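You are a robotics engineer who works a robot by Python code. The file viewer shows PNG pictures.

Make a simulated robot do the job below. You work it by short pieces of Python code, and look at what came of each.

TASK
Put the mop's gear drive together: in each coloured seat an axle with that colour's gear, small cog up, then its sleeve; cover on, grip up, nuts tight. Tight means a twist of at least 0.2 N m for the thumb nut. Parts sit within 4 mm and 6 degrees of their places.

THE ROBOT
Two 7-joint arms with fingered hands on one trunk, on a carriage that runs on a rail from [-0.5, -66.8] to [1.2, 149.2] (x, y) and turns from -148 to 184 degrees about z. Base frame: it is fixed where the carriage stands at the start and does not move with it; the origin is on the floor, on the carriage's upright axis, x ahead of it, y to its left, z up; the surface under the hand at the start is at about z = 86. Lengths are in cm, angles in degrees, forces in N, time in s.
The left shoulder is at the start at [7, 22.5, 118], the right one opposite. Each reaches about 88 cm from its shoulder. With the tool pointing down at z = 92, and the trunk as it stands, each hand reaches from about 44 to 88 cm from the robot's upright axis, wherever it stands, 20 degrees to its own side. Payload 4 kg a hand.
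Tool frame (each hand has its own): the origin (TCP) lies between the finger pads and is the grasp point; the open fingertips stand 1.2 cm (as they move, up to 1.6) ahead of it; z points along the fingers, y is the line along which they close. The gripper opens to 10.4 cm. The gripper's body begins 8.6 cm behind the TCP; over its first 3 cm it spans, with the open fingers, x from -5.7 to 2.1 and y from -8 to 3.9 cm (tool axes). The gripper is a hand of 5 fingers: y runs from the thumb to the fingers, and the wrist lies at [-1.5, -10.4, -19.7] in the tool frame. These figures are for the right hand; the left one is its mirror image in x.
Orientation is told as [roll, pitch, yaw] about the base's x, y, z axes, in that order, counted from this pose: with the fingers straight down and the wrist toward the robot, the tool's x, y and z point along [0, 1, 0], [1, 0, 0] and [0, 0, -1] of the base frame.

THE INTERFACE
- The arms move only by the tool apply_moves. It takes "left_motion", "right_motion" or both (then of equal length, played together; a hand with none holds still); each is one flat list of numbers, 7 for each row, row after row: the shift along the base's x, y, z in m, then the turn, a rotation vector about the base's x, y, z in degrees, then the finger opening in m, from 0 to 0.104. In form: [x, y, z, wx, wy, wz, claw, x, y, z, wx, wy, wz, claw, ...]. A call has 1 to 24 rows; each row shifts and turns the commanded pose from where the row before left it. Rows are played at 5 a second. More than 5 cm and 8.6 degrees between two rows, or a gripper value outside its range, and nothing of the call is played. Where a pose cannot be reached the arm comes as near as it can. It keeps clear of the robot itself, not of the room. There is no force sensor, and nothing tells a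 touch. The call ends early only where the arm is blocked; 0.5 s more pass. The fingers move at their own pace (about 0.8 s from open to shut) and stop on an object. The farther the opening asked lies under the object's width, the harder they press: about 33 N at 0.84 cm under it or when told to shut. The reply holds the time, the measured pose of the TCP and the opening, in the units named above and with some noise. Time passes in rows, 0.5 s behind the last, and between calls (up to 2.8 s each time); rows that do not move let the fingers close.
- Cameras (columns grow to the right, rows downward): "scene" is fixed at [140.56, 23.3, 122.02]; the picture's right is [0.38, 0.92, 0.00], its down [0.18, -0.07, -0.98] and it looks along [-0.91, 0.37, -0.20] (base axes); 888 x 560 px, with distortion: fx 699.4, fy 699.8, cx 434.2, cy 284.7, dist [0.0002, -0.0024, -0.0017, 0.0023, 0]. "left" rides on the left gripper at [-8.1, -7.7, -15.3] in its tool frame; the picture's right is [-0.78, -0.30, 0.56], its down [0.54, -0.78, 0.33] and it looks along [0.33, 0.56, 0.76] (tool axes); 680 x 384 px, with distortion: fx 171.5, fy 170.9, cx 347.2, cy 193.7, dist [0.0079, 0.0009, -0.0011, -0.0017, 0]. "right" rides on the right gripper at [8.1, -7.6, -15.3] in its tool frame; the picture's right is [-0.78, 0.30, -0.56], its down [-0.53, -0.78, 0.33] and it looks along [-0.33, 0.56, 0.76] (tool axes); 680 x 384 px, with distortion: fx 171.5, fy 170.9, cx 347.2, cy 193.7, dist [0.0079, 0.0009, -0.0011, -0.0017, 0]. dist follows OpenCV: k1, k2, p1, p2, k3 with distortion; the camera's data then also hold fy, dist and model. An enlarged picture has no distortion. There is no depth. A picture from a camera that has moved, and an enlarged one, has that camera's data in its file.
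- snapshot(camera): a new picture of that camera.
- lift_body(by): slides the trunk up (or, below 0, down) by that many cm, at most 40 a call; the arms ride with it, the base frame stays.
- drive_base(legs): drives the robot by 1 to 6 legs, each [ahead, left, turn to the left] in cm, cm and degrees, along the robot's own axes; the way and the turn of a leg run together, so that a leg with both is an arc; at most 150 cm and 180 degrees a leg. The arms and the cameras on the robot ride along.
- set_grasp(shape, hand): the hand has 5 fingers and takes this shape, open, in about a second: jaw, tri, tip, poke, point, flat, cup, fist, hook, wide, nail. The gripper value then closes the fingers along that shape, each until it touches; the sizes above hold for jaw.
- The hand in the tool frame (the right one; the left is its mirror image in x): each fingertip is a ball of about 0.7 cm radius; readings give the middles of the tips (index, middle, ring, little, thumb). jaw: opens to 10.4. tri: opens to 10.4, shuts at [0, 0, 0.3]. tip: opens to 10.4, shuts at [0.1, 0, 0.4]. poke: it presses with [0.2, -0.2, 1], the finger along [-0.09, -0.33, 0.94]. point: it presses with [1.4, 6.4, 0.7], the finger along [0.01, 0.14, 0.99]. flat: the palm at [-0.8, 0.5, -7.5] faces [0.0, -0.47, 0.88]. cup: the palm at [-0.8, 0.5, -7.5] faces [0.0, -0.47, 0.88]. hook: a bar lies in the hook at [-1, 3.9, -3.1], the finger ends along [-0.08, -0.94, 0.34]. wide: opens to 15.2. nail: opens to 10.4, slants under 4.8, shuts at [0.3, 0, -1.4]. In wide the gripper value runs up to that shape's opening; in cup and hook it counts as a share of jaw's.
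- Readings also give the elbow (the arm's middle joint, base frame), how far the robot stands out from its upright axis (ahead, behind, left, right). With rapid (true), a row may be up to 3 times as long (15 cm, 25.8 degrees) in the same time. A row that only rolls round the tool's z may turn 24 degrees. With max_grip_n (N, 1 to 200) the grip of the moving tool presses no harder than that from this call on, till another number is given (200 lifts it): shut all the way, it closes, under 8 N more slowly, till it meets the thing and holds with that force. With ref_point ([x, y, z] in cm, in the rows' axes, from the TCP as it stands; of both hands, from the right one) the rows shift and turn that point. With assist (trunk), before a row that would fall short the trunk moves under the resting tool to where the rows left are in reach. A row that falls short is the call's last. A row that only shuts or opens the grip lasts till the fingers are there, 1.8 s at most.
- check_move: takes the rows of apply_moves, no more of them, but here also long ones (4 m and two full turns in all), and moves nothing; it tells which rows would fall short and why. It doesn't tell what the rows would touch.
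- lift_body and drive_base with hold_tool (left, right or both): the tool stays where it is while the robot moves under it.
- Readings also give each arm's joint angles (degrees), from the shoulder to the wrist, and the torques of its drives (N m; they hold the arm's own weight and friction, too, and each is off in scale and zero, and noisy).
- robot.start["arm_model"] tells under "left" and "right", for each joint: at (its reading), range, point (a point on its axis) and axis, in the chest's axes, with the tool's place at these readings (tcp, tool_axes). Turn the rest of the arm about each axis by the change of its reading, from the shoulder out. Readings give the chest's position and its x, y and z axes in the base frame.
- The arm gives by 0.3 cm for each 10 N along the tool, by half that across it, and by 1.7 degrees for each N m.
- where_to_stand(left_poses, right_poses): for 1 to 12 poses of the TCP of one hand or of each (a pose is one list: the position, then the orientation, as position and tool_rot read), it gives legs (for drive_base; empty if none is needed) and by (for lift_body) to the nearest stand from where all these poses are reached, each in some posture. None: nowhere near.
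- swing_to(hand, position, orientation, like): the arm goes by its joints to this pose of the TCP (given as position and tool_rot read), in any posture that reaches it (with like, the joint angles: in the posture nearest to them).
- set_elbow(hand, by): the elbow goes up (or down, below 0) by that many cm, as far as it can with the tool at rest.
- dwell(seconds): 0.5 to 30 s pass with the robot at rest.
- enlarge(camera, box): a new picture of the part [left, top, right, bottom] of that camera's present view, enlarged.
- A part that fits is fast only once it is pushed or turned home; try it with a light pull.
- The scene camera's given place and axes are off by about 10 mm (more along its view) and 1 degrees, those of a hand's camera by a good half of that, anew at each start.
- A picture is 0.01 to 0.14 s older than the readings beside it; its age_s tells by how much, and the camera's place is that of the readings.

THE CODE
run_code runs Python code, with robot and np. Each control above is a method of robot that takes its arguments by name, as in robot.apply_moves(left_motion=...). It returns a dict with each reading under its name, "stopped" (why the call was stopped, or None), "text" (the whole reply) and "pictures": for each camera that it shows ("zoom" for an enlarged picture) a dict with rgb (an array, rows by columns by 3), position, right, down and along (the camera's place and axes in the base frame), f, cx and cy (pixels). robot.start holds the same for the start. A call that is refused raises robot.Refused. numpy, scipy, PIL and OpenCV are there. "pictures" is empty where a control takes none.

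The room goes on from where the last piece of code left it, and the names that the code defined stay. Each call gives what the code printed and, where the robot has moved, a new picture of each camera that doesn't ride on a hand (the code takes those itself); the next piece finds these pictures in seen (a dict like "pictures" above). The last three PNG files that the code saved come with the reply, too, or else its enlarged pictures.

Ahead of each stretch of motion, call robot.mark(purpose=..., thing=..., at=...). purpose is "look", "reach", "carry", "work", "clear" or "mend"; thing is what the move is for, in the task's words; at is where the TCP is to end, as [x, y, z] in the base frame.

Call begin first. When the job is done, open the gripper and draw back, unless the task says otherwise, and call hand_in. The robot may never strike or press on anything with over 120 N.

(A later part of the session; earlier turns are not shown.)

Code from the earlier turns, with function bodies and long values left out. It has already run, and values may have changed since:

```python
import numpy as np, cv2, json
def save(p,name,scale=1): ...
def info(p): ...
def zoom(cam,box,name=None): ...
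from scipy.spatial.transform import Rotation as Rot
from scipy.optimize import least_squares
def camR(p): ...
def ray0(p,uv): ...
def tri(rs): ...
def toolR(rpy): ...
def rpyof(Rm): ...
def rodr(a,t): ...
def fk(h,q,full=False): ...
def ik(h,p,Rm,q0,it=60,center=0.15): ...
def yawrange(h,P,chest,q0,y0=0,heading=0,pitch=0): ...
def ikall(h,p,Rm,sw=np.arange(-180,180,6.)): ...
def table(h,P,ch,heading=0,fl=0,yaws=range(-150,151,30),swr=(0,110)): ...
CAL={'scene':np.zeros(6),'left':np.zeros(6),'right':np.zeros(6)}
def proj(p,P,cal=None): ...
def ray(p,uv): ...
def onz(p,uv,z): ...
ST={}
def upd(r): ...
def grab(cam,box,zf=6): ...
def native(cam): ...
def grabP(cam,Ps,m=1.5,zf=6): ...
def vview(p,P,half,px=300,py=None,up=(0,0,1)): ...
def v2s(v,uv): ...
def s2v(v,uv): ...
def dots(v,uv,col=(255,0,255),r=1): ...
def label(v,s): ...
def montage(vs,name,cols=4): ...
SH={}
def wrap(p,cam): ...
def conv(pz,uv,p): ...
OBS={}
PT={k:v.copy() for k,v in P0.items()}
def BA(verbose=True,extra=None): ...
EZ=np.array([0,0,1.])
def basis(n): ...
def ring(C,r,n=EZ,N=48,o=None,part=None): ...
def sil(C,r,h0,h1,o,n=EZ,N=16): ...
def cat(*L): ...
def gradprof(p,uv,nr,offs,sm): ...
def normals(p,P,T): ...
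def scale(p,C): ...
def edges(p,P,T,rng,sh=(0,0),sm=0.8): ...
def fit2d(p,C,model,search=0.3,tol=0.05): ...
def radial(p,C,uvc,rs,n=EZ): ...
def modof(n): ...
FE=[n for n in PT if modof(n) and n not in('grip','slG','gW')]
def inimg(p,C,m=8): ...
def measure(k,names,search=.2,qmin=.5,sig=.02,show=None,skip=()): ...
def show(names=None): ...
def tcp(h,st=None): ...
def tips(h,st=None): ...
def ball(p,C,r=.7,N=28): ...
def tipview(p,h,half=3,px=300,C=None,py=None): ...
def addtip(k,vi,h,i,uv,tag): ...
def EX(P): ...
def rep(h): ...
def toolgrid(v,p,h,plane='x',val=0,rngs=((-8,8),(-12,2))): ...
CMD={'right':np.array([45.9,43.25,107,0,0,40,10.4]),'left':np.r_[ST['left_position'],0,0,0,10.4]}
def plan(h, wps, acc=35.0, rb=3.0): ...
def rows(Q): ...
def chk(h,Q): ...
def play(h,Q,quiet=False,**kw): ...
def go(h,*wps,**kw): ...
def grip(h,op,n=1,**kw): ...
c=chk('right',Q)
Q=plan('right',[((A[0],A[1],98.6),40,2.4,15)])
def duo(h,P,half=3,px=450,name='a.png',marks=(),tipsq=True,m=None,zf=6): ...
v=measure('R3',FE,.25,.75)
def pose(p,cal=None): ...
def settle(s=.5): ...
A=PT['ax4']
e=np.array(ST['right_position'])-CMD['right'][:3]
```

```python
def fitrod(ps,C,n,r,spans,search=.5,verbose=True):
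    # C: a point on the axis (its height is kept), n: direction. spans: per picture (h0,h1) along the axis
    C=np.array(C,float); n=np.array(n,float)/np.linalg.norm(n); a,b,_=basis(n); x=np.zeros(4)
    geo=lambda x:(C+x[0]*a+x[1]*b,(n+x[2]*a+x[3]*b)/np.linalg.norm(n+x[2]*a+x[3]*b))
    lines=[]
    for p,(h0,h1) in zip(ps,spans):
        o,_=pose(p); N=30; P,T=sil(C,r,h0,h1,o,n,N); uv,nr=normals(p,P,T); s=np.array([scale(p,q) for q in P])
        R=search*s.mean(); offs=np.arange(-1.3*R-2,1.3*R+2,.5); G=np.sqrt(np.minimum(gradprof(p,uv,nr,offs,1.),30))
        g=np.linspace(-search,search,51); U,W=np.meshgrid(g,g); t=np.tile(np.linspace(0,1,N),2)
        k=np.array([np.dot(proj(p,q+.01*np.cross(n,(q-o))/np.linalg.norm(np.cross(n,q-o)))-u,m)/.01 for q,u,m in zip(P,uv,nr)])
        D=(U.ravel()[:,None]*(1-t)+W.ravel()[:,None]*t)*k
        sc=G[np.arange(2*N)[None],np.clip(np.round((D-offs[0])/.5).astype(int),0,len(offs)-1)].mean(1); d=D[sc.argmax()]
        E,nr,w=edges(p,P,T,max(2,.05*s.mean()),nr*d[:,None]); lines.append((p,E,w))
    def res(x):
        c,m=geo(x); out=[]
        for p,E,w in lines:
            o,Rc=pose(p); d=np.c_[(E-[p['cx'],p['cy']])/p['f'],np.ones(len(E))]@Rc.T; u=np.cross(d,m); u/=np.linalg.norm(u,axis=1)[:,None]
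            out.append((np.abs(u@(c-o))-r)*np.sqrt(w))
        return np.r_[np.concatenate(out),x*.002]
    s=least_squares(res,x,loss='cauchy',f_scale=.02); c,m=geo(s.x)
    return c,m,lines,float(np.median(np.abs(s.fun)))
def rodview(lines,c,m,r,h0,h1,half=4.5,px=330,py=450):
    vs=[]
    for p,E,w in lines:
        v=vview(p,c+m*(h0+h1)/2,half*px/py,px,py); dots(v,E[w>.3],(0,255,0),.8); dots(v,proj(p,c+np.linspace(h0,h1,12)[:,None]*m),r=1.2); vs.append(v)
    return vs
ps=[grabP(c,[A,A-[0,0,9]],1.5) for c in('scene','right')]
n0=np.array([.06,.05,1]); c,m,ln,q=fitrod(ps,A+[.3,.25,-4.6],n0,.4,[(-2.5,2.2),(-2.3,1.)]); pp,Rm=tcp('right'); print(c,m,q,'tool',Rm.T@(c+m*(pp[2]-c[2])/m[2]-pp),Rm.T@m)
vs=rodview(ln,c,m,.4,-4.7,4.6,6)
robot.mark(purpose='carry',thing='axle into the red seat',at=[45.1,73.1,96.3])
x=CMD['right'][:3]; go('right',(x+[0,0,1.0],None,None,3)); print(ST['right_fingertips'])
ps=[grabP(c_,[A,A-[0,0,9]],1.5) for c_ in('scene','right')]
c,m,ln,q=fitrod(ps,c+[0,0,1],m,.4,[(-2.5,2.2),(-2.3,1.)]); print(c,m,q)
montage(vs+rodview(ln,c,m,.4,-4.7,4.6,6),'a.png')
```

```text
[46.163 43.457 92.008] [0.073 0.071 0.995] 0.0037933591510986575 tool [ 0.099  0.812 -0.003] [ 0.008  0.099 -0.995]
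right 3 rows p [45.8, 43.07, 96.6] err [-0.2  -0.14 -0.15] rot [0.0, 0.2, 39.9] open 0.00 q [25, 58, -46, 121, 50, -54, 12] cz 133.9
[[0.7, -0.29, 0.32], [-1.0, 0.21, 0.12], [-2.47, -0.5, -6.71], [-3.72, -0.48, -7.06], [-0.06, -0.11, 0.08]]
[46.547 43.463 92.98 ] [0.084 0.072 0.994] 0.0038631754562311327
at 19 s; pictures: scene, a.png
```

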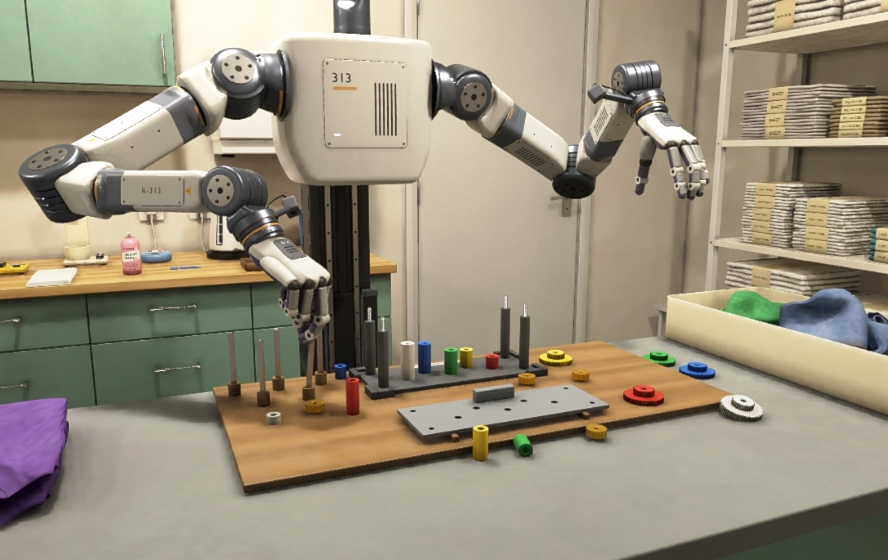

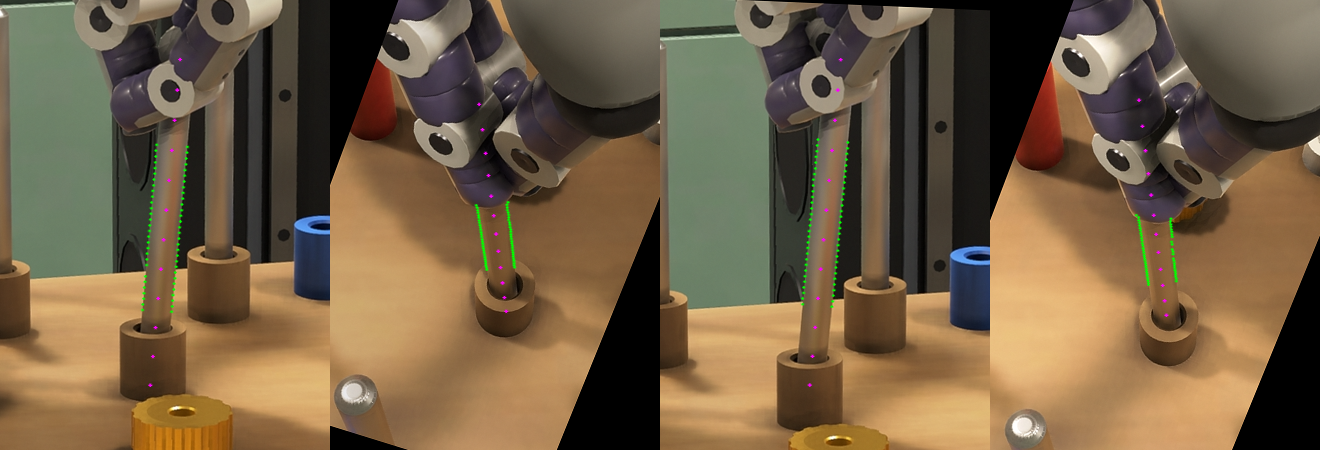

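```python
x=CMD['right'][:3]; go('right',(x+[0.12,0.1,1.9],None,None,4)); settle(); print(ST['right_fingertips'],ST['right_opening'])
ps=[grabP(c_,[A+[0,0,3],A-[0,0,8]],1.5) for c_ in('scene','right')]
c,m,ln,q=fitrod(ps,[46.3,43.55,94.9],m,.4,[(-3.5,2.2),(-3.3,.5)]); print(c,m,q)
montage(rodview(ln,c,m,.4,-4.7,4.6,6.5,400,560),'a.png')
```

```text
right 3 rows p [46.22, 43.24, 98.61] err [ 0.1  -0.07 -0.04] rot [0.0, 0.0, 39.8] open 0.00 q [27, 59, -45, 122, 52, -57, 12] cz 133.9
[[0.76, -0.2, 0.36], [-0.92, 0.19, 0.31], [-2.52, -0.55, -6.31], [-3.55, -0.74, -6.96], [-0.14, -0.06, 0.07]] 0.0
[46.509 43.56  94.882] [0.056 0.064 0.996] 0.005165055018373027
at 25 s; pictures: scene, a.png
```

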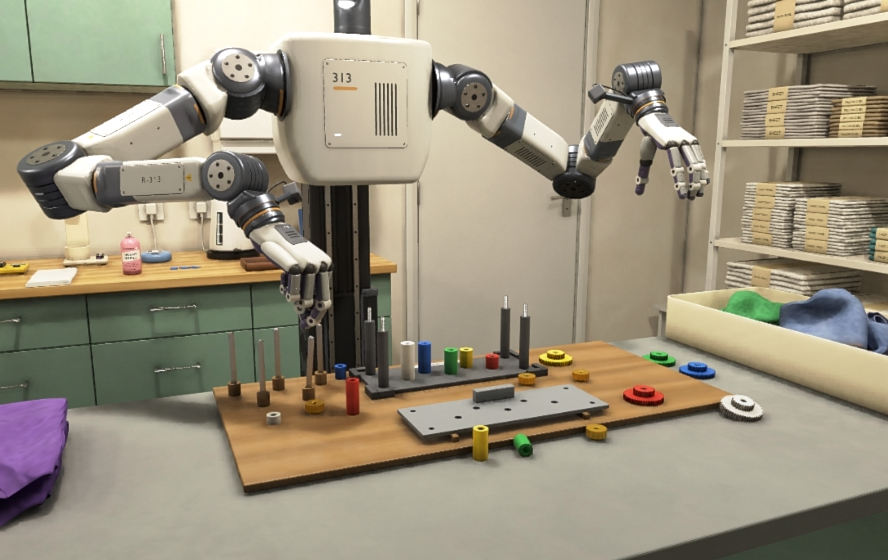

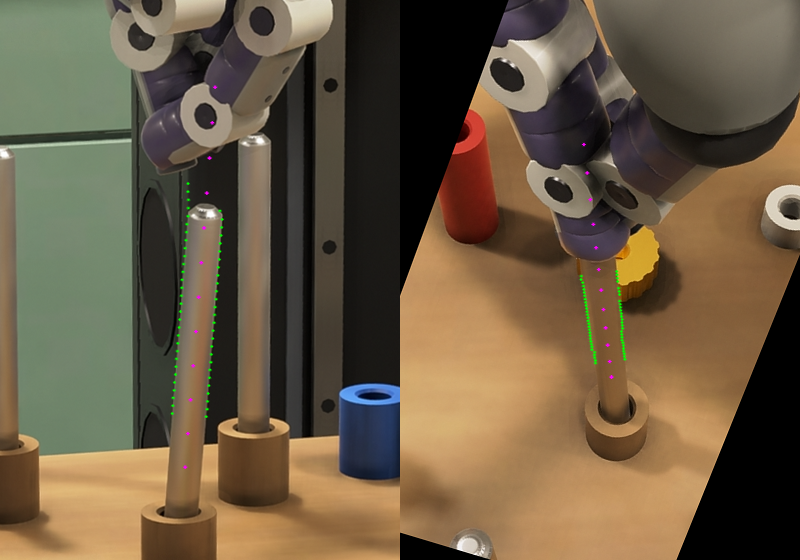

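```python
robot.mark(purpose='mend',thing='axle, gripped anew with a fingertip pinch',at=[46.2,43.4,95.8])
upd(robot.set_grasp(shape='tip',hand='right')); CMD['right'][6]=10.4; print(ST['right_fingertips'],ST['right_opening'])
def axmodel(n=EZ,end=1,L=1.5):
    n=np.array(n,float)/np.linalg.norm(n)
    return lambda C,o:cat(sil(C,.4,-.25*end,-L*end,o,n),ring(C,.2,n,N=20),ring(C-.2*end*n,.4,n,N=28))
def locate(p,names,search=.25,qmin=.7,verbose=False):
    p['d']=np.zeros(6); ob=[]
    for n in names:
        if inimg(p,PT[n],20):
            uv,q,_=fit2d(p,PT[n],modof(n),search)
            if q>qmin: ob.append((n,uv))
    if len(ob)<3: print('locate: few features',len(ob)); return ob
    P=np.array([PT[n] for n,_ in ob]); D=np.array([[(u[0]-p['cx'])/p['f'],(u[1]-p['cy'])/p['f'],1] for _,u in ob]); D/=np.linalg.norm(D,axis=1)[:,None]
    def res(d):
        o,Rc=pose(p,{p['cam']:CAL[p['cam']]+d}); return np.r_[(np.cross((P-o)@Rc,D)/.02).ravel(),d/np.array([.07]*3+[.002]*3)]
    s=least_squares(res,np.zeros(6),loss='cauchy',f_scale=2); p['d']=s.x
    if verbose: print('locate',len(ob),'d',(p['Rn']@s.x[:3]).round(2),np.degrees(p['Rn']@s.x[3:]).round(2),'res',np.median(np.linalg.norm(s.fun[:-6].reshape(-1,3),axis=1)*.02).round(3))
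    return ob
def point(ps,C,model,search=.5,half=1.6,px=200):
    rs=[];vs=[]
    for p in ps:
        uv,q,pts=fit2d(p,C,model,search); rs.append(ray(p,uv)); vs.append(label(dots(vview(p,C,half,px),pts,r=.7),'%s %.2f'%(p['cam'],q)))
    P,e=tri(rs); return P,np.round(e,3),vs
STAT=[n for n in FE if n.startswith(('cv','seat','post'))]
ps=[grabP('scene',[A],2),grabP('right',[A]+[PT[n] for n in STAT],1.2,4)]
locate(ps[1],STAT,verbose=True)
P,e,vs=point(ps,np.array([46.5,43.65,96.6]),axmodel([.06,.06,1])); print(P,e)
pp,Rm=tcp('right'); pS=grabP('scene',[pp+Rm@[0,-8,2],pp+Rm@[0,8,2],pp+Rm@[0,0,-10]],2.5,5)
v=tipview(pS,'right',7,600,pp+[0,0,4]); toolgrid(v,pS,'right','x',-1); montage([v],'b.png'); montage(vs,'a.png')
```

```text
[[0.15, 5.39, 0.45], [-0.9, -0.52, -4.59], [-2.34, -0.89, -5.82], [-3.58, -0.88, -6.43], [0.11, -5.32, 0.41]] 9.5
locate 16 d [0.   0.07 0.03] [-0.02 -0.   -0.06] res 0.004
[46.474 43.707 96.588] [0.004 0.004]
at 27 s; pictures: scene, b.png, a.png
```

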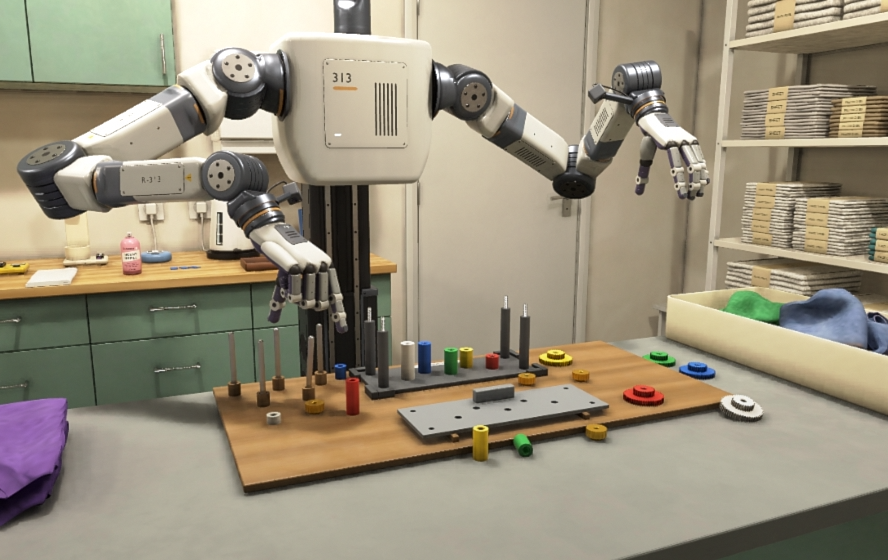

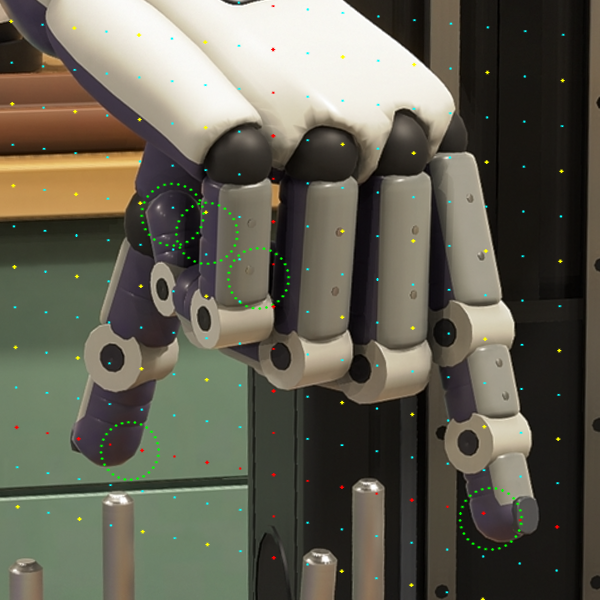

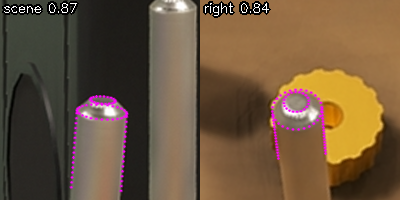

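```python
def pinchpos(P,yaw,h='right',dx=.12,dy=0.):
    Rm=toolR([0,0,yaw] if np.ndim(yaw)==0 else yaw); return np.array(P,float)-Rm@[dx if h=='right' else -dx,dy,0]
T=pinchpos([A[0]+.1,A[1]+.1,95.75],40)
grip('right',3.4,quiet=True)
go('right',(T,40,3.4,6))
grip('right',0,max_grip_n=8); settle(); rep('right'); print(ST['right_fingertips'])
ps=duo('right',A+[0,0,-1.],3,500,marks=[A,A-[0,0,4]])
```

```text
right 4 rows p [46.05, 43.13, 95.74] err [-0.03 -0.05 -0.01] rot [0.1, 0.0, 39.8] open 3.70 q [24, 58, -46, 119, 49, -53, 11] cz 133.9
right 1 rows p [46.05, 43.13, 95.74] err [-0.03 -0.05 -0.01] rot [0.0, 0.0, 39.8] open 0.54 q [24, 58, -46, 119, 49, -53, 11] cz 133.9
right t 33.0 p [46.05, 43.14, 95.75] rot [0.0, 0.0, 39.8] open 0.53 q [24, 58, -46, 119, 49, -53, 11] chest [0.52, 62.89, 133.9] stop None
[[0.08, 1.0, 0.36], [-0.87, -0.39, -5.7], [-2.54, -0.65, -6.45], [-3.55, -0.72, -6.9], [-0.02, -0.67, 0.3]]
at 33 s; pictures: scene, a.png
```

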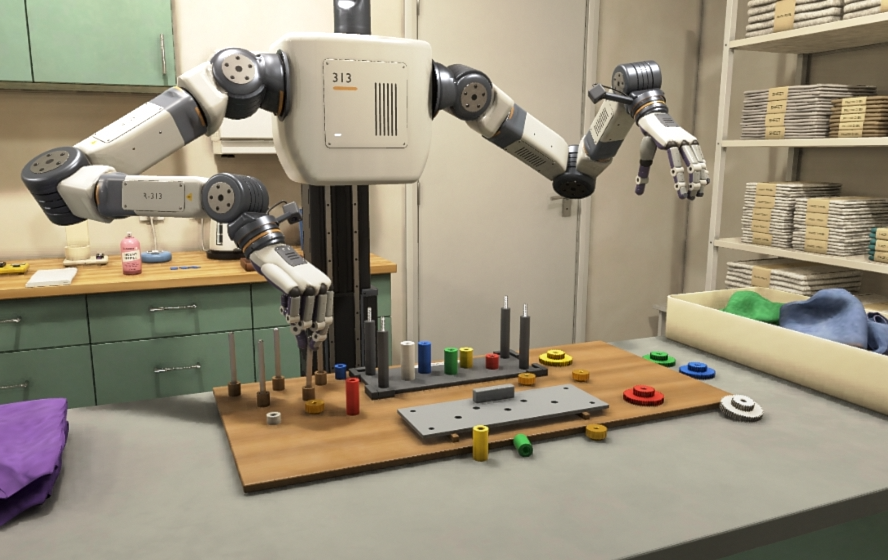

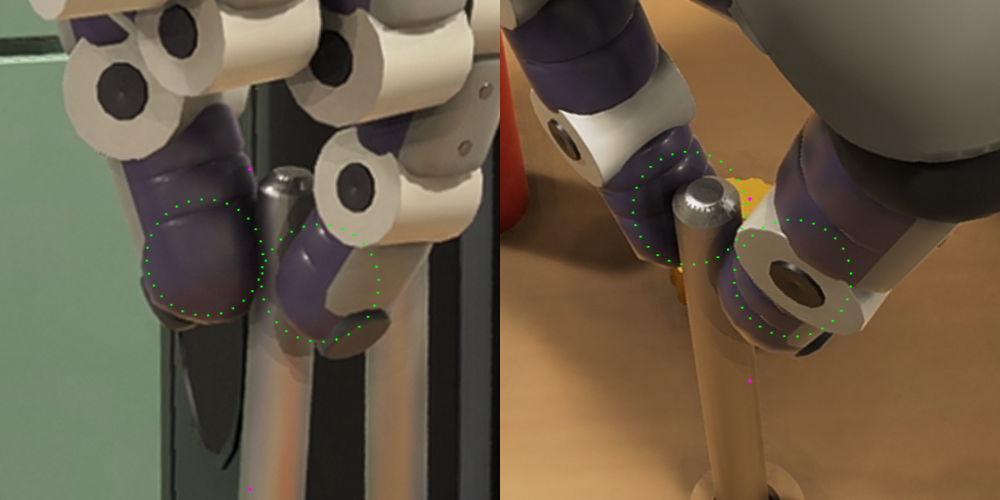

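```python
def handpose(p):
    h=p['cam']; o,Rc=pose(p); pp,Rm=tcp(h,p['st'])
    # camera mount in the tool frame, from nominal data and calibration
    o0,R0=pose(p,{h:CAL[h]}); Rt=p['Rn']@MNT[h][1].T; pt=p['o']-Rt@MNT[h][0]
    Rm2=Rc@R0.T@Rt; return o+Rc@R0.T@(pt-o0),Rm2
MNT={}
for h,ks in(('right',['R0','R1','R2','R3']),('left',['L0','L0b','L1'])):
    ts=[];rs=[]
    for k in ks:
        pp,Rm=tcp(h,SH[k]['st']); ts.append(Rm.T@(SH[k]['o']-pp)); rs.append(Rm.T@SH[k]['Rn'])
    MNT[h]=(np.mean(ts,0),Rot.from_matrix(rs).mean().as_matrix()); print(h,np.array(ts))
def pair(h,Ps,m=1.5,feats=None,verbose=True):
    feats=feats or STAT
    ps=[grabP('scene',Ps,m),grabP(h,Ps,m)]
    w=grabP(h,[PT[n] for n in feats],1.2,3.5); locate(w,feats,verbose=verbose); ps[1]['d']=w['d']; return ps
ps=pair('right',[A,A-[0,0,8]])
P,e,vs=point(ps,np.array([45.8,43.7,96.6]),axmodel([0,.06,1],L=.8)); pp,Rm=handpose(ps[1]); print(P,e,'tool',Rm.T@(P-pp),pp)
montage(vs+[tipview(ps[1],'right',1.8,200,pp)],'a.png')
```

```text
right [[  8.16   -7.56  -15.21 ]
 [  8.13   -7.73  -15.3  ]
 [  8.119  -7.771 -15.042]
 [  8.118  -7.516 -15.244]]
left [[ -8.177  -7.65  -15.416]
 [ -8.147  -7.63  -15.286]
 [ -8.207  -7.7   -15.246]]
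locate 15 d [ 0.02 -0.02  0.08] [-0.07 -0.03 -0.  ] res 0.004
[45.875 43.721 96.528] [0.093 0.093] tool [ 0.517  0.16  -0.777] [46.081 43.221 95.751]
at 33 s; pictures: a.png
```

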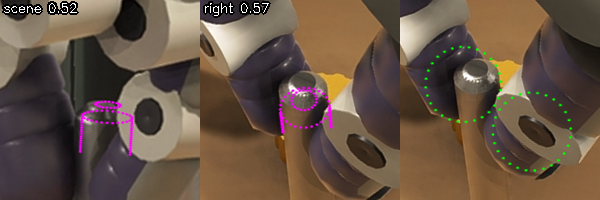

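```python
def manual(ps,C,uvs,half=1.6,px=200):
    return tri([ray(p,v2s(vview(p,C,half,px),uv)) for p,uv in zip(ps,uvs)])
P,e=manual(ps,np.array([45.8,43.7,96.6]),[(107,103),(106,81)]); print(P,e,Rm.T@(P-pp))
robot.mark(purpose='carry',thing='axle into the red seat',at=[45.1,73.1,96.3])
x=CMD['right'][:3]; go('right',(x+[0,0,2.8],None,None,4)); settle(); print(ST['right_fingertips'],ST['right_opening'])
ps=pair('right',[A+[0,0,3],A-[0,0,8]])
montage([vview(p,[46.1,43.4,94.5],4,400,600) for p in ps],'a.png')
```

```text
[46.169 43.656 96.63 ] [np.float64(0.08213060346537618), np.float64(0.08213060346537553)] [ 0.278  0.345 -0.879]
right 5 rows p [46.11, 43.15, 98.56] err [ 0.03 -0.03  0.01] rot [0.0, 0.0, 39.8] open 0.53 q [26, 59, -45, 122, 52, -56, 12] cz 133.9
[[0.08, 1.0, 0.36], [-0.79, -0.22, -5.91], [-2.52, -0.48, -6.57], [-3.64, -0.45, -6.99], [-0.02, -0.67, 0.3]] 0.53
locate 16 d [0.13 0.05 0.03] [-0.06 -0.03 -0.09] res 0.004
at 35 s; pictures: scene, a.png
```

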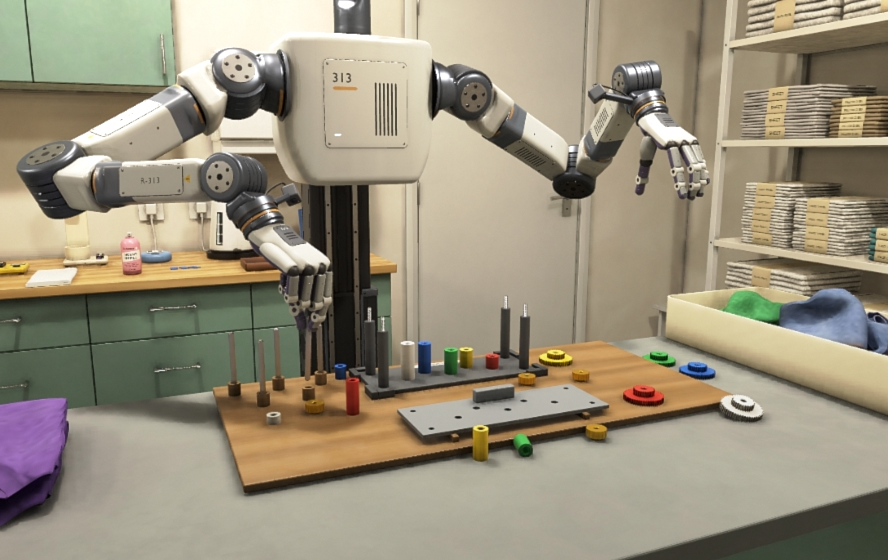

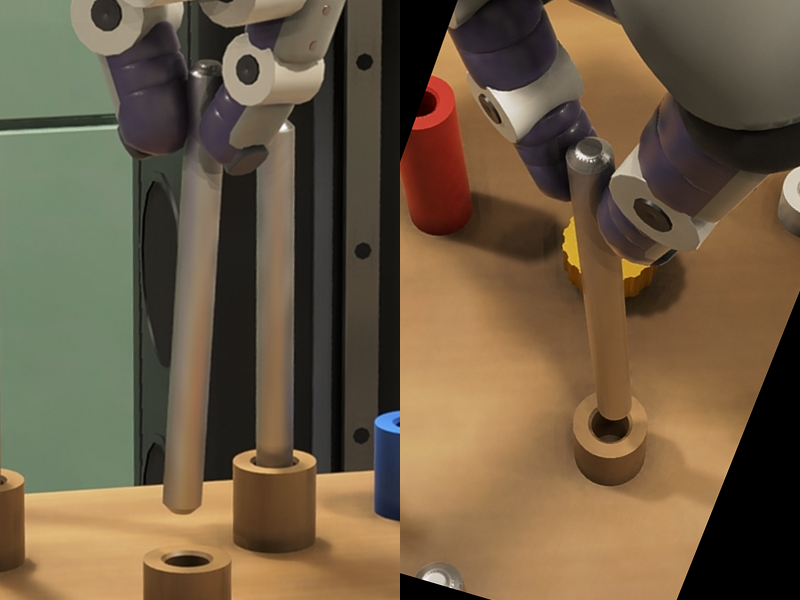

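```python
def fit3d(ps,model,x0,sig,rngs=(.2,.1,.05,.04),wts=None):
    x0=np.array(x0,float); x=x0.copy(); sig=np.array(sig,float); os_=[pose(p)[0] for p in ps]
    for rg in rngs:
        data=[]
        for p,o in zip(ps,os_):
            P,T=model(x,o,p); s=scale(p,P.mean(0)); E,nr,w=edges(p,P,T,max(1.8,rg*s)); data.append((E,nr,w,s,len(P)))
        def res(x):
            out=[]
            for p,o,(E,nr,w,s,N) in zip(ps,os_,data):
                P,T=model(x,o,p); out.append(np.sum((proj(p,P)-E)*nr,1)/s*np.sqrt(w))
            return np.r_[np.concatenate(out),(x-x0)/sig*.02]
        s=least_squares(res,x,loss='cauchy',f_scale=max(.012,rg*.25),x_scale=sig,diff_step=None); x=s.x
    r=s.fun[:-len(x)]; w=np.concatenate([d[2] for d in data]); q=float(np.mean(w*(np.abs(r)<.025)))
    sdv=np.sqrt(np.diag(np.linalg.inv(s.jac.T@s.jac)))*.02
    return x,q,sdv
def arc(C,r,n,o,a0,a1,N):   # angles from the side facing the camera
    _,_,n=basis(n); v=o-C; v=v-n*(v@n); v/=np.linalg.norm(v); s=np.cross(n,v); t=np.radians(np.linspace(a0,a1,N))
    rad=np.outer(np.cos(t),v)+np.outer(np.sin(t),s); return C+r*rad,np.cross(n,rad)
def dirn(a,b): n=np.array([a,b,1.]); return n/np.linalg.norm(n)
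def axfull(x,o,p):   # x: bottom xyz, slope x, slope y, length
    B=x[:3]; n=dirn(x[3],x[4]); T=B+n*x[5]
    if p['cam']=='scene': return cat(sil(B,.4,.3,x[5]-2.6,o,n,24),arc(B,.2,n,o,-60,60,8),arc(B+.2*n,.4,n,o,-70,70,8),arc(T,.2,n,o,110,250,6))
    return cat(sil(B,.4,.3,x[5]-3.5,o,n,16),arc(B+.2*n,.4,n,o,-80,80,14),arc(T,.2,n,o,0,340,14),arc(T-.2*n,.4,n,o,90,270,12))
def overlay(ps,model,x,C,half,px,py=None,r=.7): return [dots(vview(p,C,half,px,py),proj(p,model(x,pose(p)[0],p)[0]),r=r) for p in ps]
C=np.array([46.1,43.4,94.5]); vv=[vview(p,C,4,400,600) for p in ps]
B,e=tri([ray(p,v2s(v,uv)) for p,v,uv in zip(ps,vv,[(182,512),(215,408)])]); Tp,e2=tri([ray(p,v2s(v,uv)) for p,v,uv in zip(ps,vv,[(207,63),(192,149)])]); print(B,e,Tp,e2)
d=Tp-B; x,q,s_=fit3d(ps,axfull,np.r_[B,d[0]/d[2],d[1]/d[2],9.4],[.3,.3,.3,.05,.05,.2]); print(x,q,s_)
montage(overlay(ps,axfull,x,C,4,400,600),'a.png')
```

```text
[45.831 43.077 89.965] [np.float64(0.019054307707649185), np.float64(0.019054307707657668)] [46.111 43.536 99.345] [np.float64(0.013263244167654438), np.float64(0.013263244167646283)]
[45.821 43.077 89.979  0.033  0.053  9.422] 0.8859953284263611 [0.011 0.005 0.007 0.002 0.001 0.011]
at 35 s; pictures: a.png
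```

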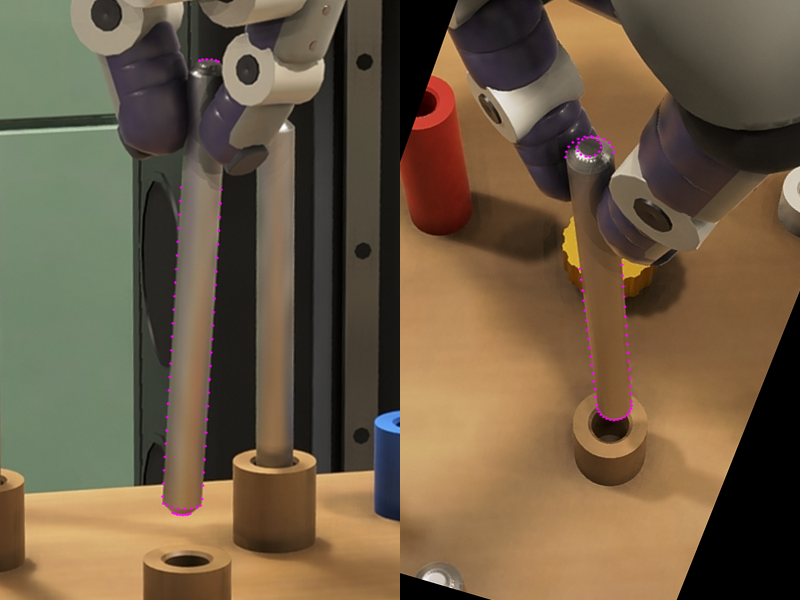

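```python
HELD={}
def sethold(p,P,n):
    pp,Rm=handpose(p); HELD[p['cam']]=(Rm.T@(P-pp),Rm.T@n); print('held',HELD[p['cam']][0].round(2),HELD[p['cam']][1].round(3))
def align(a,b):
    a=a/np.linalg.norm(a); b=b/np.linalg.norm(b); c=np.cross(a,b); s=np.linalg.norm(c)
    return Rot.from_rotvec(c/s*np.arctan2(s,a@b)).as_matrix() if s>1e-9 else np.eye(3)
def holdpose(h,P,yaw,n=EZ):
    t,a=HELD[h]; Rm=toolR([0,0,yaw] if np.ndim(yaw)==0 else yaw); Rm=align(Rm@a,np.array(n,float))@Rm
    return np.array(P,float)-Rm@t,rpyof(Rm)
def heldnow(p):
    pp,Rm=handpose(p); t,a=HELD[p['cam']]; return pp+Rm@t,Rm@a
def heldcmd(h):
    pp,Rm=tcp(h); t,a=HELD[h]; return pp+Rm@t,Rm@a
def safe(h,*wps,**kw):
    Q=plan(h,wps); c=chk(h,Q)
    if 'every row is in reach' not in c['text']: print(c['text']); raise RuntimeError('reach')
    return play(h,Q,**kw)
sethold(ps[1],x[:3],dirn(x[3],x[4]))
S=PT['seatR']; p1,r1=holdpose('right',S+[0,0,.7],10); print(p1,r1)
x0=CMD['right'].copy()
safe('right',((x0[0],x0[1]+1,108.3),None,None,18,4),((p1[0],p1[1]-1,108.3),r1,None,22,4),(p1,r1,None,12)); settle()
def fitaxle(h='right',show=True,feats=None):
    B,n=heldcmd(h); ps=pair(h,[B,B+9.4*n],1.3,feats); B,n=heldnow(ps[1])
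    x,q,s_=fit3d(ps,axfull,np.r_[B,n[0]/n[2],n[1]/n[2],9.41],[.3,.3,.3,.05,.05,.02],(.3,.2,.1,.05,.04)); print('pred',B.round(2),'fit',x.round(3),round(q,2),s_.round(3))
    if show: montage(overlay(ps,axfull,x,x[:3]+[0,0,4],3.5,280,480),'a.png')
    return ps,x
ps,x=fitaxle(); print('seat',S)
```

```text
held [ 0.08 -0.21  8.54] [ 0.02   0.058 -0.998]
[44.897 72.769 99.252] [ 1.129 -3.334  9.967]
right 14 rows p [44.8, 72.82, 99.17] err [-0.1   0.05 -0.08] rot [1.2, -3.3, 10.0] open 0.49 q [44, 7, -76, 109, 8, -96, 70] cz 133.9
locate 11 d [ 0.03  0.   -0.12] [ 0.03 -0.03 -0.01] res 0.011
pred [45.01 73.16 90.7 ] fit [44.934 73.3   90.733  0.024 -0.012  9.272] 0.92 [0.009 0.007 0.009 0.002 0.001 0.016]
seat [45.132 73.066 90.019]
at 39 s; pictures: scene, a.png
```

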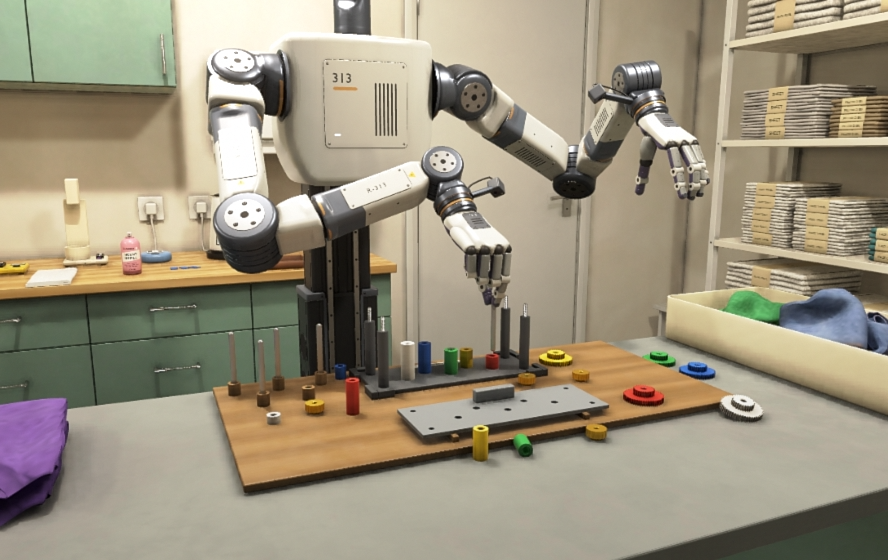

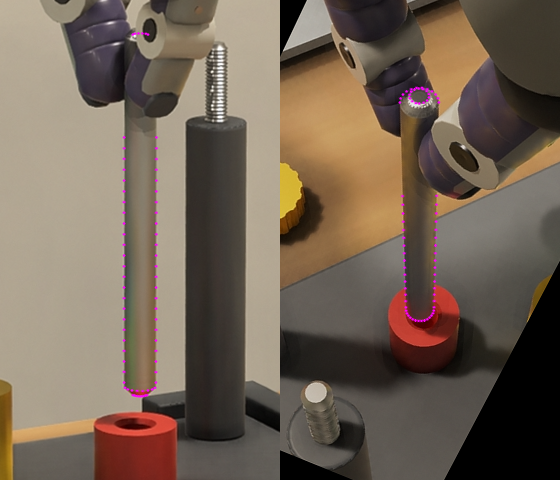

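```python
def axfull(x,o,p):
    B=x[:3]; n=dirn(x[3],x[4]); T=B+n*9.41
    if p['cam']=='scene': return cat(sil(B,.4,.3,6.8,o,n,24),arc(B,.2,n,o,-60,60,8),arc(B+.2*n,.4,n,o,-70,70,8))
    return cat(sil(B,.4,.3,5.9,o,n,16),arc(B+.2*n,.4,n,o,-80,80,14),arc(T,.2,n,o,0,340,14),arc(T-.2*n,.4,n,o,90,270,12))
def fitaxle(h='right',show=True,feats=None,ps=None,x0=None):
    B,n=heldcmd(h); ps=ps or pair(h,[B,B+9.4*n],1.3,feats); B,n=heldnow(ps[1])
    x,q,s_=fit3d(ps,axfull,np.r_[B,n[0]/n[2],n[1]/n[2]] if x0 is None else x0,[.3,.3,.3,.05,.05],(.3,.2,.1,.05,.04)); print('pred',B.round(2),'fit',x.round(3),round(q,2),s_.round(3))
    if show: montage(overlay(ps,axfull,x,x[:3]+[0,0,4],3.,240,480)+overlay(ps,axfull,x,x[:3]-[0,0,.3],1.5,240,480),'a.png')
    return ps,x
ps,x=fitaxle(ps=ps)
```

```text
pred [45.01 73.16 90.7 ] fit [44.94  73.297 90.731  0.012 -0.005] 0.93 [0.01  0.007 0.01  0.002 0.001]
at 39 s; pictures: a.png
```

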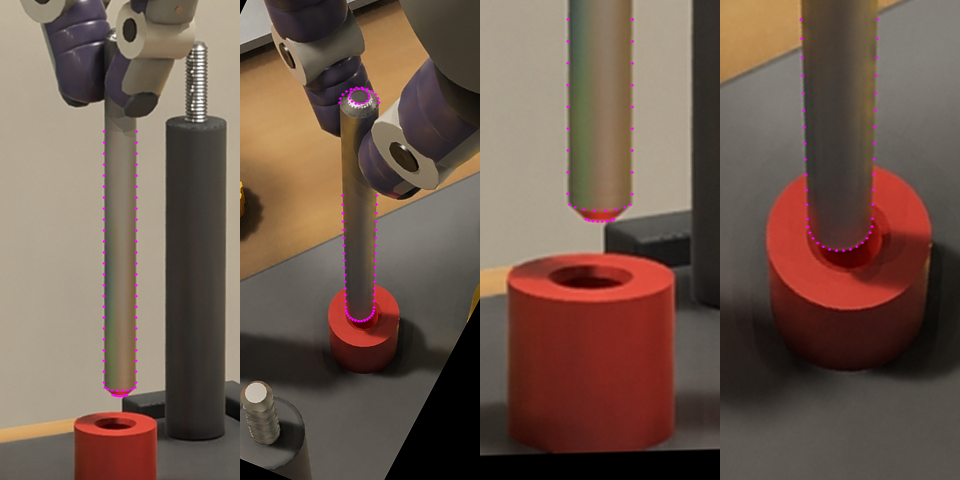

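```python
def corr(h,Pn,nn,Pt,nt=EZ,g=1.):
    dR=align(np.array(nn,float),np.array(nt,float)); dR=Rot.from_rotvec(g*Rot.from_matrix(dR).as_rotvec()).as_matrix(); c=CMD[h]
    return np.array(Pt,float)+dR@(c[:3]-Pn),rpyof(dR@toolR(c[3:6]))
sethold(ps[1],x[:3],dirn(x[3],x[4]))
p2,r2=corr('right',x[:3],dirn(x[3],x[4]),S+[0,0,.35])
go('right',(p2,r2,None,2,.1),(p2-[0,0,.95],None,None,1.5))
def quick(P,half=2.5,px=240,py=400,h=None,marks=()):
    vs=[]
    for c in ['scene']+([h] if h else []):
        p=grabP(c,[P],half*max(1,py/px)*.8); v=vview(p,P,half,px,py)
        for M in marks: dots(v,proj(p,M),r=1.3)
        vs.append(v)
    return vs
B,n=heldcmd('right'); print(B)
montage(quick(S+[0,0,4],3,300,560,'right',[B+9.41*n,B+5*n]),'a.png')
```

```text
held [ 0.23 -0.26  8.51] [ 0.015  0.067 -0.998]
right 5 rows p [44.87, 72.69, 97.84] err [-0.12  0.11 -0.1 ] rot [0.6, -4.1, 10.1] open 0.49 q [43, 8, -77, 108, 6, -94, 71] cz 133.9
[45.156 73.066 89.333]
at 40 s; pictures: scene, a.png
```

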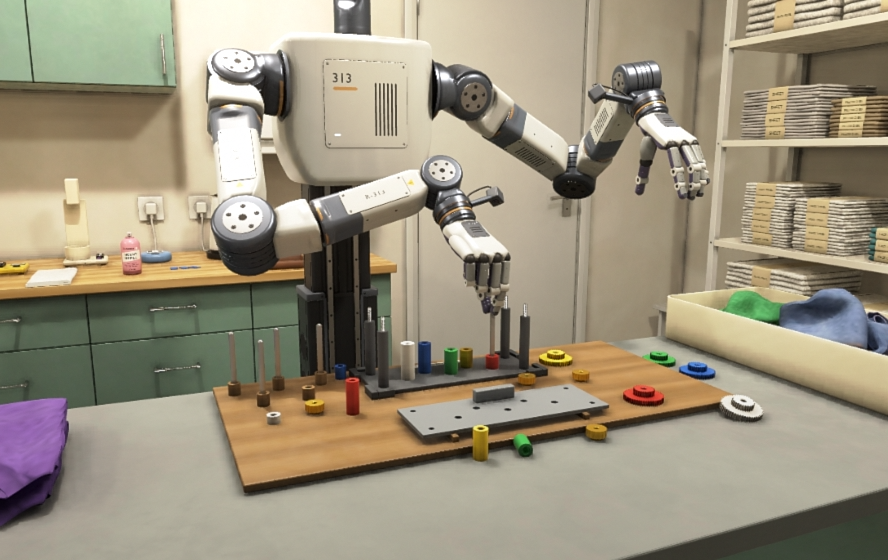

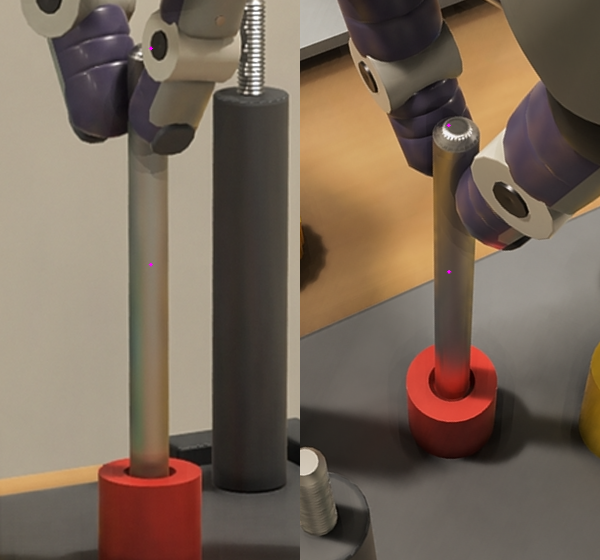

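```python
x0=CMD['right'][:3].copy(); go('right',(x0-[0,0,1.6],None,None,2)); 
B,n=heldcmd('right'); print(B)
ps=pair('right',[B+9.4*n],1.5); B,n=heldnow(ps[1]); print('pred top',B+9.41*n)
def axtop(C,o): return cat(sil(C,.4,-.25,-.6,o,N=4),ring(C,.2,N=20),arc(C-.2*EZ,.4,EZ,o,90,270,14))
uv,q,pts=fit2d(ps[1],B+9.41*n,axtop,.4); o,d=ray(ps[1],uv); P,e=tri([(o,d),(S,EZ)]); print(P,e,q)
montage([dots(vview(ps[1],B+9.41*n,1.5,300),pts),dots(vview(ps[0],B+9.41*n,1.5,300),proj(ps[0],B+9.41*n))],'a.png')
```

```text
right 5 rows p [44.97, 72.62, 96.46] err [-0.02  0.04  0.12] rot [0.6, -4.1, 10.2] open 0.49 q [42, 8, -78, 106, 4, -92, 71] cz 133.9
[45.255 72.997 87.953]
locate 11 d [-0.02  0.04  0.05] [-0.03  0.13 -0.09] res 0.007
pred top [45.146 73.005 97.367]
[45.108 73.022 97.532] [np.float64(0.05027250615951264), np.float64(0.050272506159519684)] 0.9523809552192688
at 42 s; pictures: scene, a.png
```

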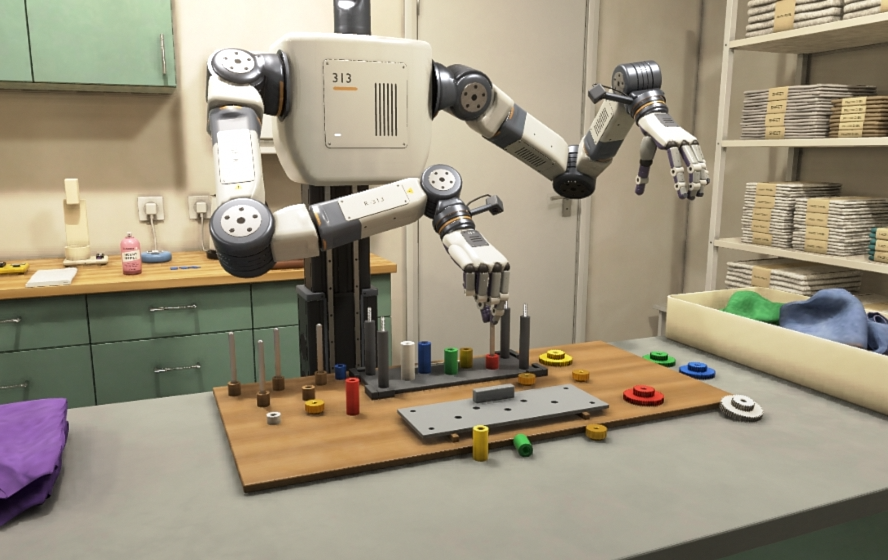

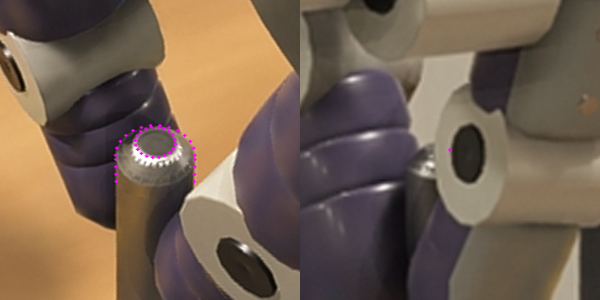

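```python
robot.mark(purpose='clear',thing='axle in the red seat',at=[45,72.6,101.5])
grip('right',2.4,quiet=True)
x0=CMD['right'][:3].copy(); SL=PT['slR']; T=pinchpos([SL[0],SL[1],96],20,dx=.05)
robot.mark(purpose='reach',thing='red sleeve',at=[T[0],T[1],91.6])
safe('right',(x0+[0,0,6],None,None,12,2.5),((T[0],T[1]+3,102.4),20,3.6,22,4),(T,20,3.6,14))
G=PT['gR']
robot.mark(purpose='reach',thing='red gear',at=[G[0],G[1],G[2]+.3])
upd(robot.set_grasp(shape='tri',hand='left')); CMD['left']=np.r_[41.58,108.22,114.96,0,0,0,10.4]; rep('left')
LP=lambda yaw:[0,0,yaw]
safe('left',((G[0]-1.5,G[1]+1.5,97),-30,4.4,22,5),((G[0],G[1],G[2]+2.6),-30,4.4,12)); settle(); rep('left'); print(ST['left_fingertips'])
```

```text
right 12 rows p [53.6, 47.31, 95.88] err [-0.14 -0.07 -0.12] rot [0.1, 0.1, 19.8] open 3.66 q [41, 46, -61, 110, 34, -62, 40] cz 133.9
left t 46.7 p [41.7, 108.22, 115.03] rot [-0.1, 0.0, 0.0] open 10.19 q [-15, 59, 39, 125, 65, -88, 13] chest [0.52, 62.9, 133.91] stop None
left 13 rows p [64.7, 86.93, 91.49] err [-0.07 -0.1  -0.03] rot [0.0, -0.1, -29.9] open 4.25 q [34, 31, -31, 76, 50, -59, -14] cz 133.6
left t 50.3 p [64.69, 86.94, 91.53] rot [0.0, -0.1, -29.9] open 4.26 q [34, 31, -31, 76, 50, -59, -14] chest [0.47, 62.89, 133.61] stop None
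[[-0.8, 2.89, 0.36], [0.97, 2.81, 0.38], [2.5, -0.72, -5.61], [3.62, -0.82, -6.21], [-0.03, -3.0, 0.31]]
at 50 s; pictures: scene
```

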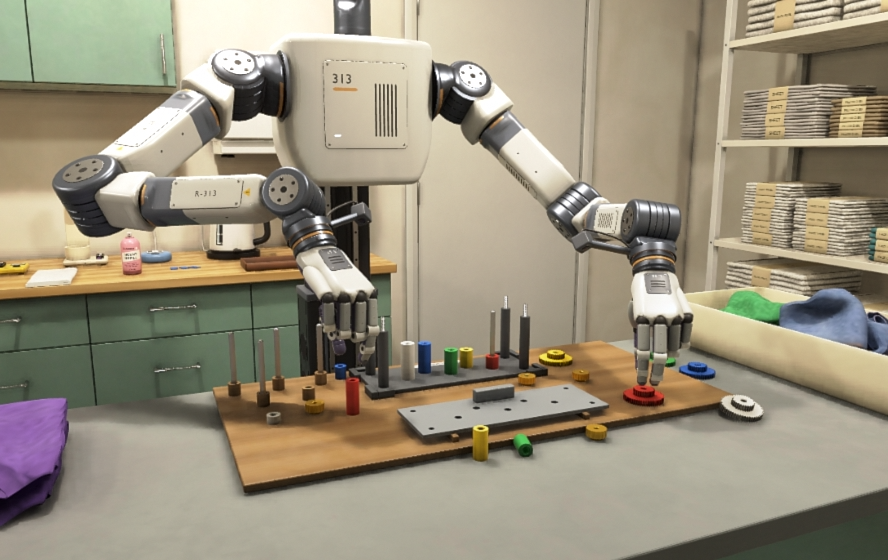

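```python
GONE={'ax4'}; PT['axR']=np.array([45.13,73.07,97.4])
FE=[n for n in FE if n not in GONE]+['axR']
def addshot(k,cam,names,zf=4,qmin=.75,search=.25):
    SH[k]=grabP(cam,[PT[n] for n in names],1.2,zf); v=measure(k,names,search,qmin); return v
v=addshot('L2','left',[n for n in FE if PT[n][1]>56 and n!='seatR']); v+=addshot('R4','right',[n for n in FE if PT[n][1]<80 and n!='seatR']); v+=addshot('S1','scene',['axR'],6)
SIGS=(.07,.0015)
import re
src_sig=None
def BA(verbose=True,extra=None):
    from collections import Counter
    cnt=Counter(n for (k,n) in OBS); names=[n for n in cnt if cnt[n]>=2]; ob=[(k,n) for (k,n) in OBS if n in names]
    shots=sorted({k for k,n in ob if SH[k]['cam']!='scene'}); cams=['scene','left','right']
    ni={n:18+6*len(shots)+3*i for i,n in enumerate(names)}; si={k:18+6*i for i,k in enumerate(shots)}
    x0=np.r_[np.concatenate([CAL[c] for c in cams]),np.zeros(6*len(shots)),np.concatenate([PT[n] for n in names])]
    sig=np.r_[[1,1,1.5],[.017]*3,[.5]*3,[.01]*3,[.5]*3,[.01]*3,np.tile([SIGS[0]]*3+[SIGS[1]]*3,len(shots))]
    by={}
    for k,n in ob: by.setdefault(k,[]).append(n)
    order=[(k,n) for k in by for n in by[k]]
    D={k:np.array([[(OBS[k,n][0][0]-SH[k]['cx'])/SH[k]['f'],(OBS[k,n][0][1]-SH[k]['cy'])/SH[k]['f'],1] for n in by[k]]) for k in by}
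    for k in D: D[k]/=np.linalg.norm(D[k],axis=1)[:,None]
    SG={k:np.array([OBS[k,n][1] for n in by[k]]) for k in by}; IX={k:np.array([[ni[n],ni[n]+1,ni[n]+2] for n in by[k]]) for k in by}
    def res(x):
        out=[]
        for k in by:
            p=SH[k]; c=cams.index(p['cam']); d=x[6*c:6*c+6]+(x[si[k]:si[k]+6] if k in si else 0)
            o,Rc=pose(p,{p['cam']:d}); X=(x[IX[k]]-o)@Rc
            out.append((np.cross(X,D[k])/SG[k][:,None]).ravel())
        e=EX({n:x[ni[n]:ni[n]+3] for n in names})
        return np.r_[np.concatenate(out),x[:len(sig)]/sig,e]
    s=least_squares(res,x0,loss='soft_l1',f_scale=1.5,x_scale='jac',max_nfev=25)
    for i,c in enumerate(cams): CAL[c]=s.x[6*i:6*i+6].copy()
    for k in shots: SH[k]['d']=s.x[si[k]:si[k]+6].copy()
    for n in names: PT[n]=s.x[ni[n]:ni[n]+3].copy()
    sd=np.sqrt(np.diag(np.linalg.inv(s.jac.T@s.jac)))
    e=np.linalg.norm(s.fun[:3*len(order)].reshape(-1,3),axis=1)*np.array([OBS[o][1] for o in order])
    if verbose:
        for i,c in enumerate(cams): print(c,CAL[c][:3].round(2),np.degrees(CAL[c][3:]).round(2),end='; ')
        print('\nmed',np.median(e).round(3),[(order[i],round(float(e[i]),2)) for i in np.argsort(-e)[:8] if order[i][1][0]!='T'])
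        print('dev',{k:(round(float(np.linalg.norm(s.x[si[k]:si[k]+3])),2),round(float(np.degrees(np.linalg.norm(s.x[si[k]+3:si[k]+6]))),2)) for k in shots})
    return {n:sd[ni[n]:ni[n]+3] for n in names}
sd=BA(); show(['gR','axR','seatR','slR','seatW'])
G=PT['gR']; ps=duo('left',G+[0,0,.8],3.8,500)
```

```text
scene [-0.7   0.15 -0.36] [0.5  0.58 0.09]; left [-0.46 -0.34 -0.24] [ 0.07 -0.01 -0.56]; right [ 0.04  0.15 -0.96] [ 0.69  0.39 -0.13]; 
med 0.005 [(('S0', 'studNL'), 0.09), (('S0', 'studFL'), 0.08)]
dev {'L0': (0.06, 0.05), 'L1': (0.02, 0.06), 'L2': (0.06, 0.05), 'Lt1': (0.03, 0.02), 'R0': (0.05, 0.05), 'R1': (0.06, 0.05), 'R2': (0.1, 0.13), 'R3': (0.13, 0.05), 'R4': (0.11, 0.03)}
axR [45.13 73.07 97.4 ] | gR [64.81 87.03 88.92] | seatR [45.17 73.06 90.01] | seatW [45.07 58.67 93.6 ] | slR [53.76 47.41 91.92]
at 50 s; pictures: a.png
```

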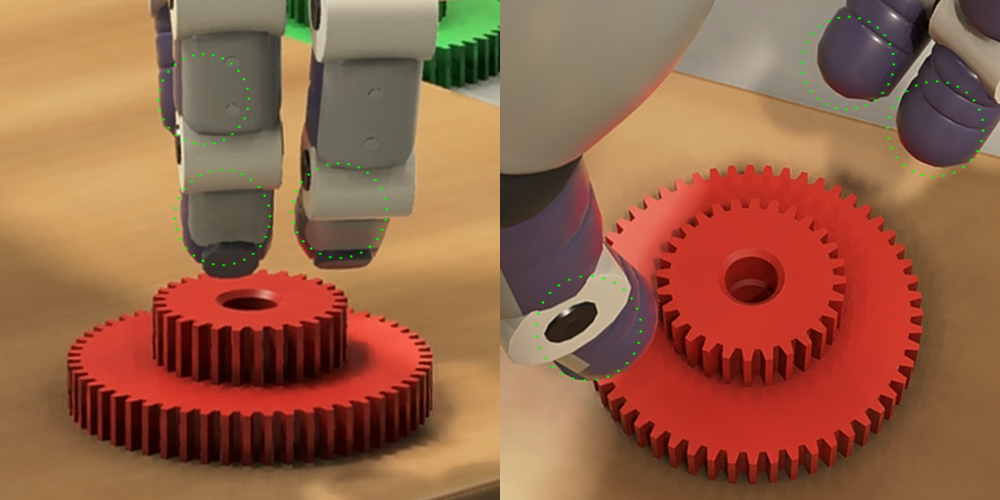

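```python
def err(h): return np.array(ST[h+'_position'])-CMD[h][:3]
T=pinchpos([G[0],G[1],G[2]+.27],-30,'left',dx=-.04,dy=.05); T[:2]-=.5*err('left')[:2]
go('left',(T,None,None,4))
grip('left',0,max_grip_n=12); print(ST['left_fingertips'])
ps=duo('left',G+[0,0,.3],3.4,400,'b.png')
robot.mark(purpose='carry',thing='red gear onto its axle',at=[45.1,73.1,92])
go('left',(T+[0,0,2.5],None,None,5)); settle(); print(ST['left_fingertips'],ST['left_opening'])
ps=duo('left',G+[0,0,2.6],3.4,400)
```

```text
left 4 rows p [64.8, 86.94, 89.32] err [ 0.01 -0.12  0.13] rot [0.0, -0.1, -29.9] open 4.26 q [33, 30, -31, 73, 50, -56, -16] cz 133.6
left 1 rows p [64.82, 86.92, 89.33] err [ 0.03 -0.14  0.14] rot [0.0, -0.1, -29.9] open 2.04 q [33, 30, -31, 73, 50, -56, -16] cz 133.6
[[-0.95, 1.75, 0.41], [0.85, 1.81, 0.48], [2.58, -0.68, -5.97], [3.56, -0.82, -6.7], [-0.02, -1.69, 0.32]]
left 4 rows p [64.69, 87.1, 91.71] err [-0.1   0.04  0.02] rot [0.1, -0.2, -29.9] open 1.69 q [34, 31, -31, 76, 50, -59, -14] cz 133.6
[[-0.9, 1.4, 0.37], [0.77, 1.52, 0.25], [2.53, -0.44, -6.55], [3.7, -0.52, -6.97], [-0.02, -1.29, 0.23]] 1.71
at 55 s; pictures: scene, b.png, a.png
```

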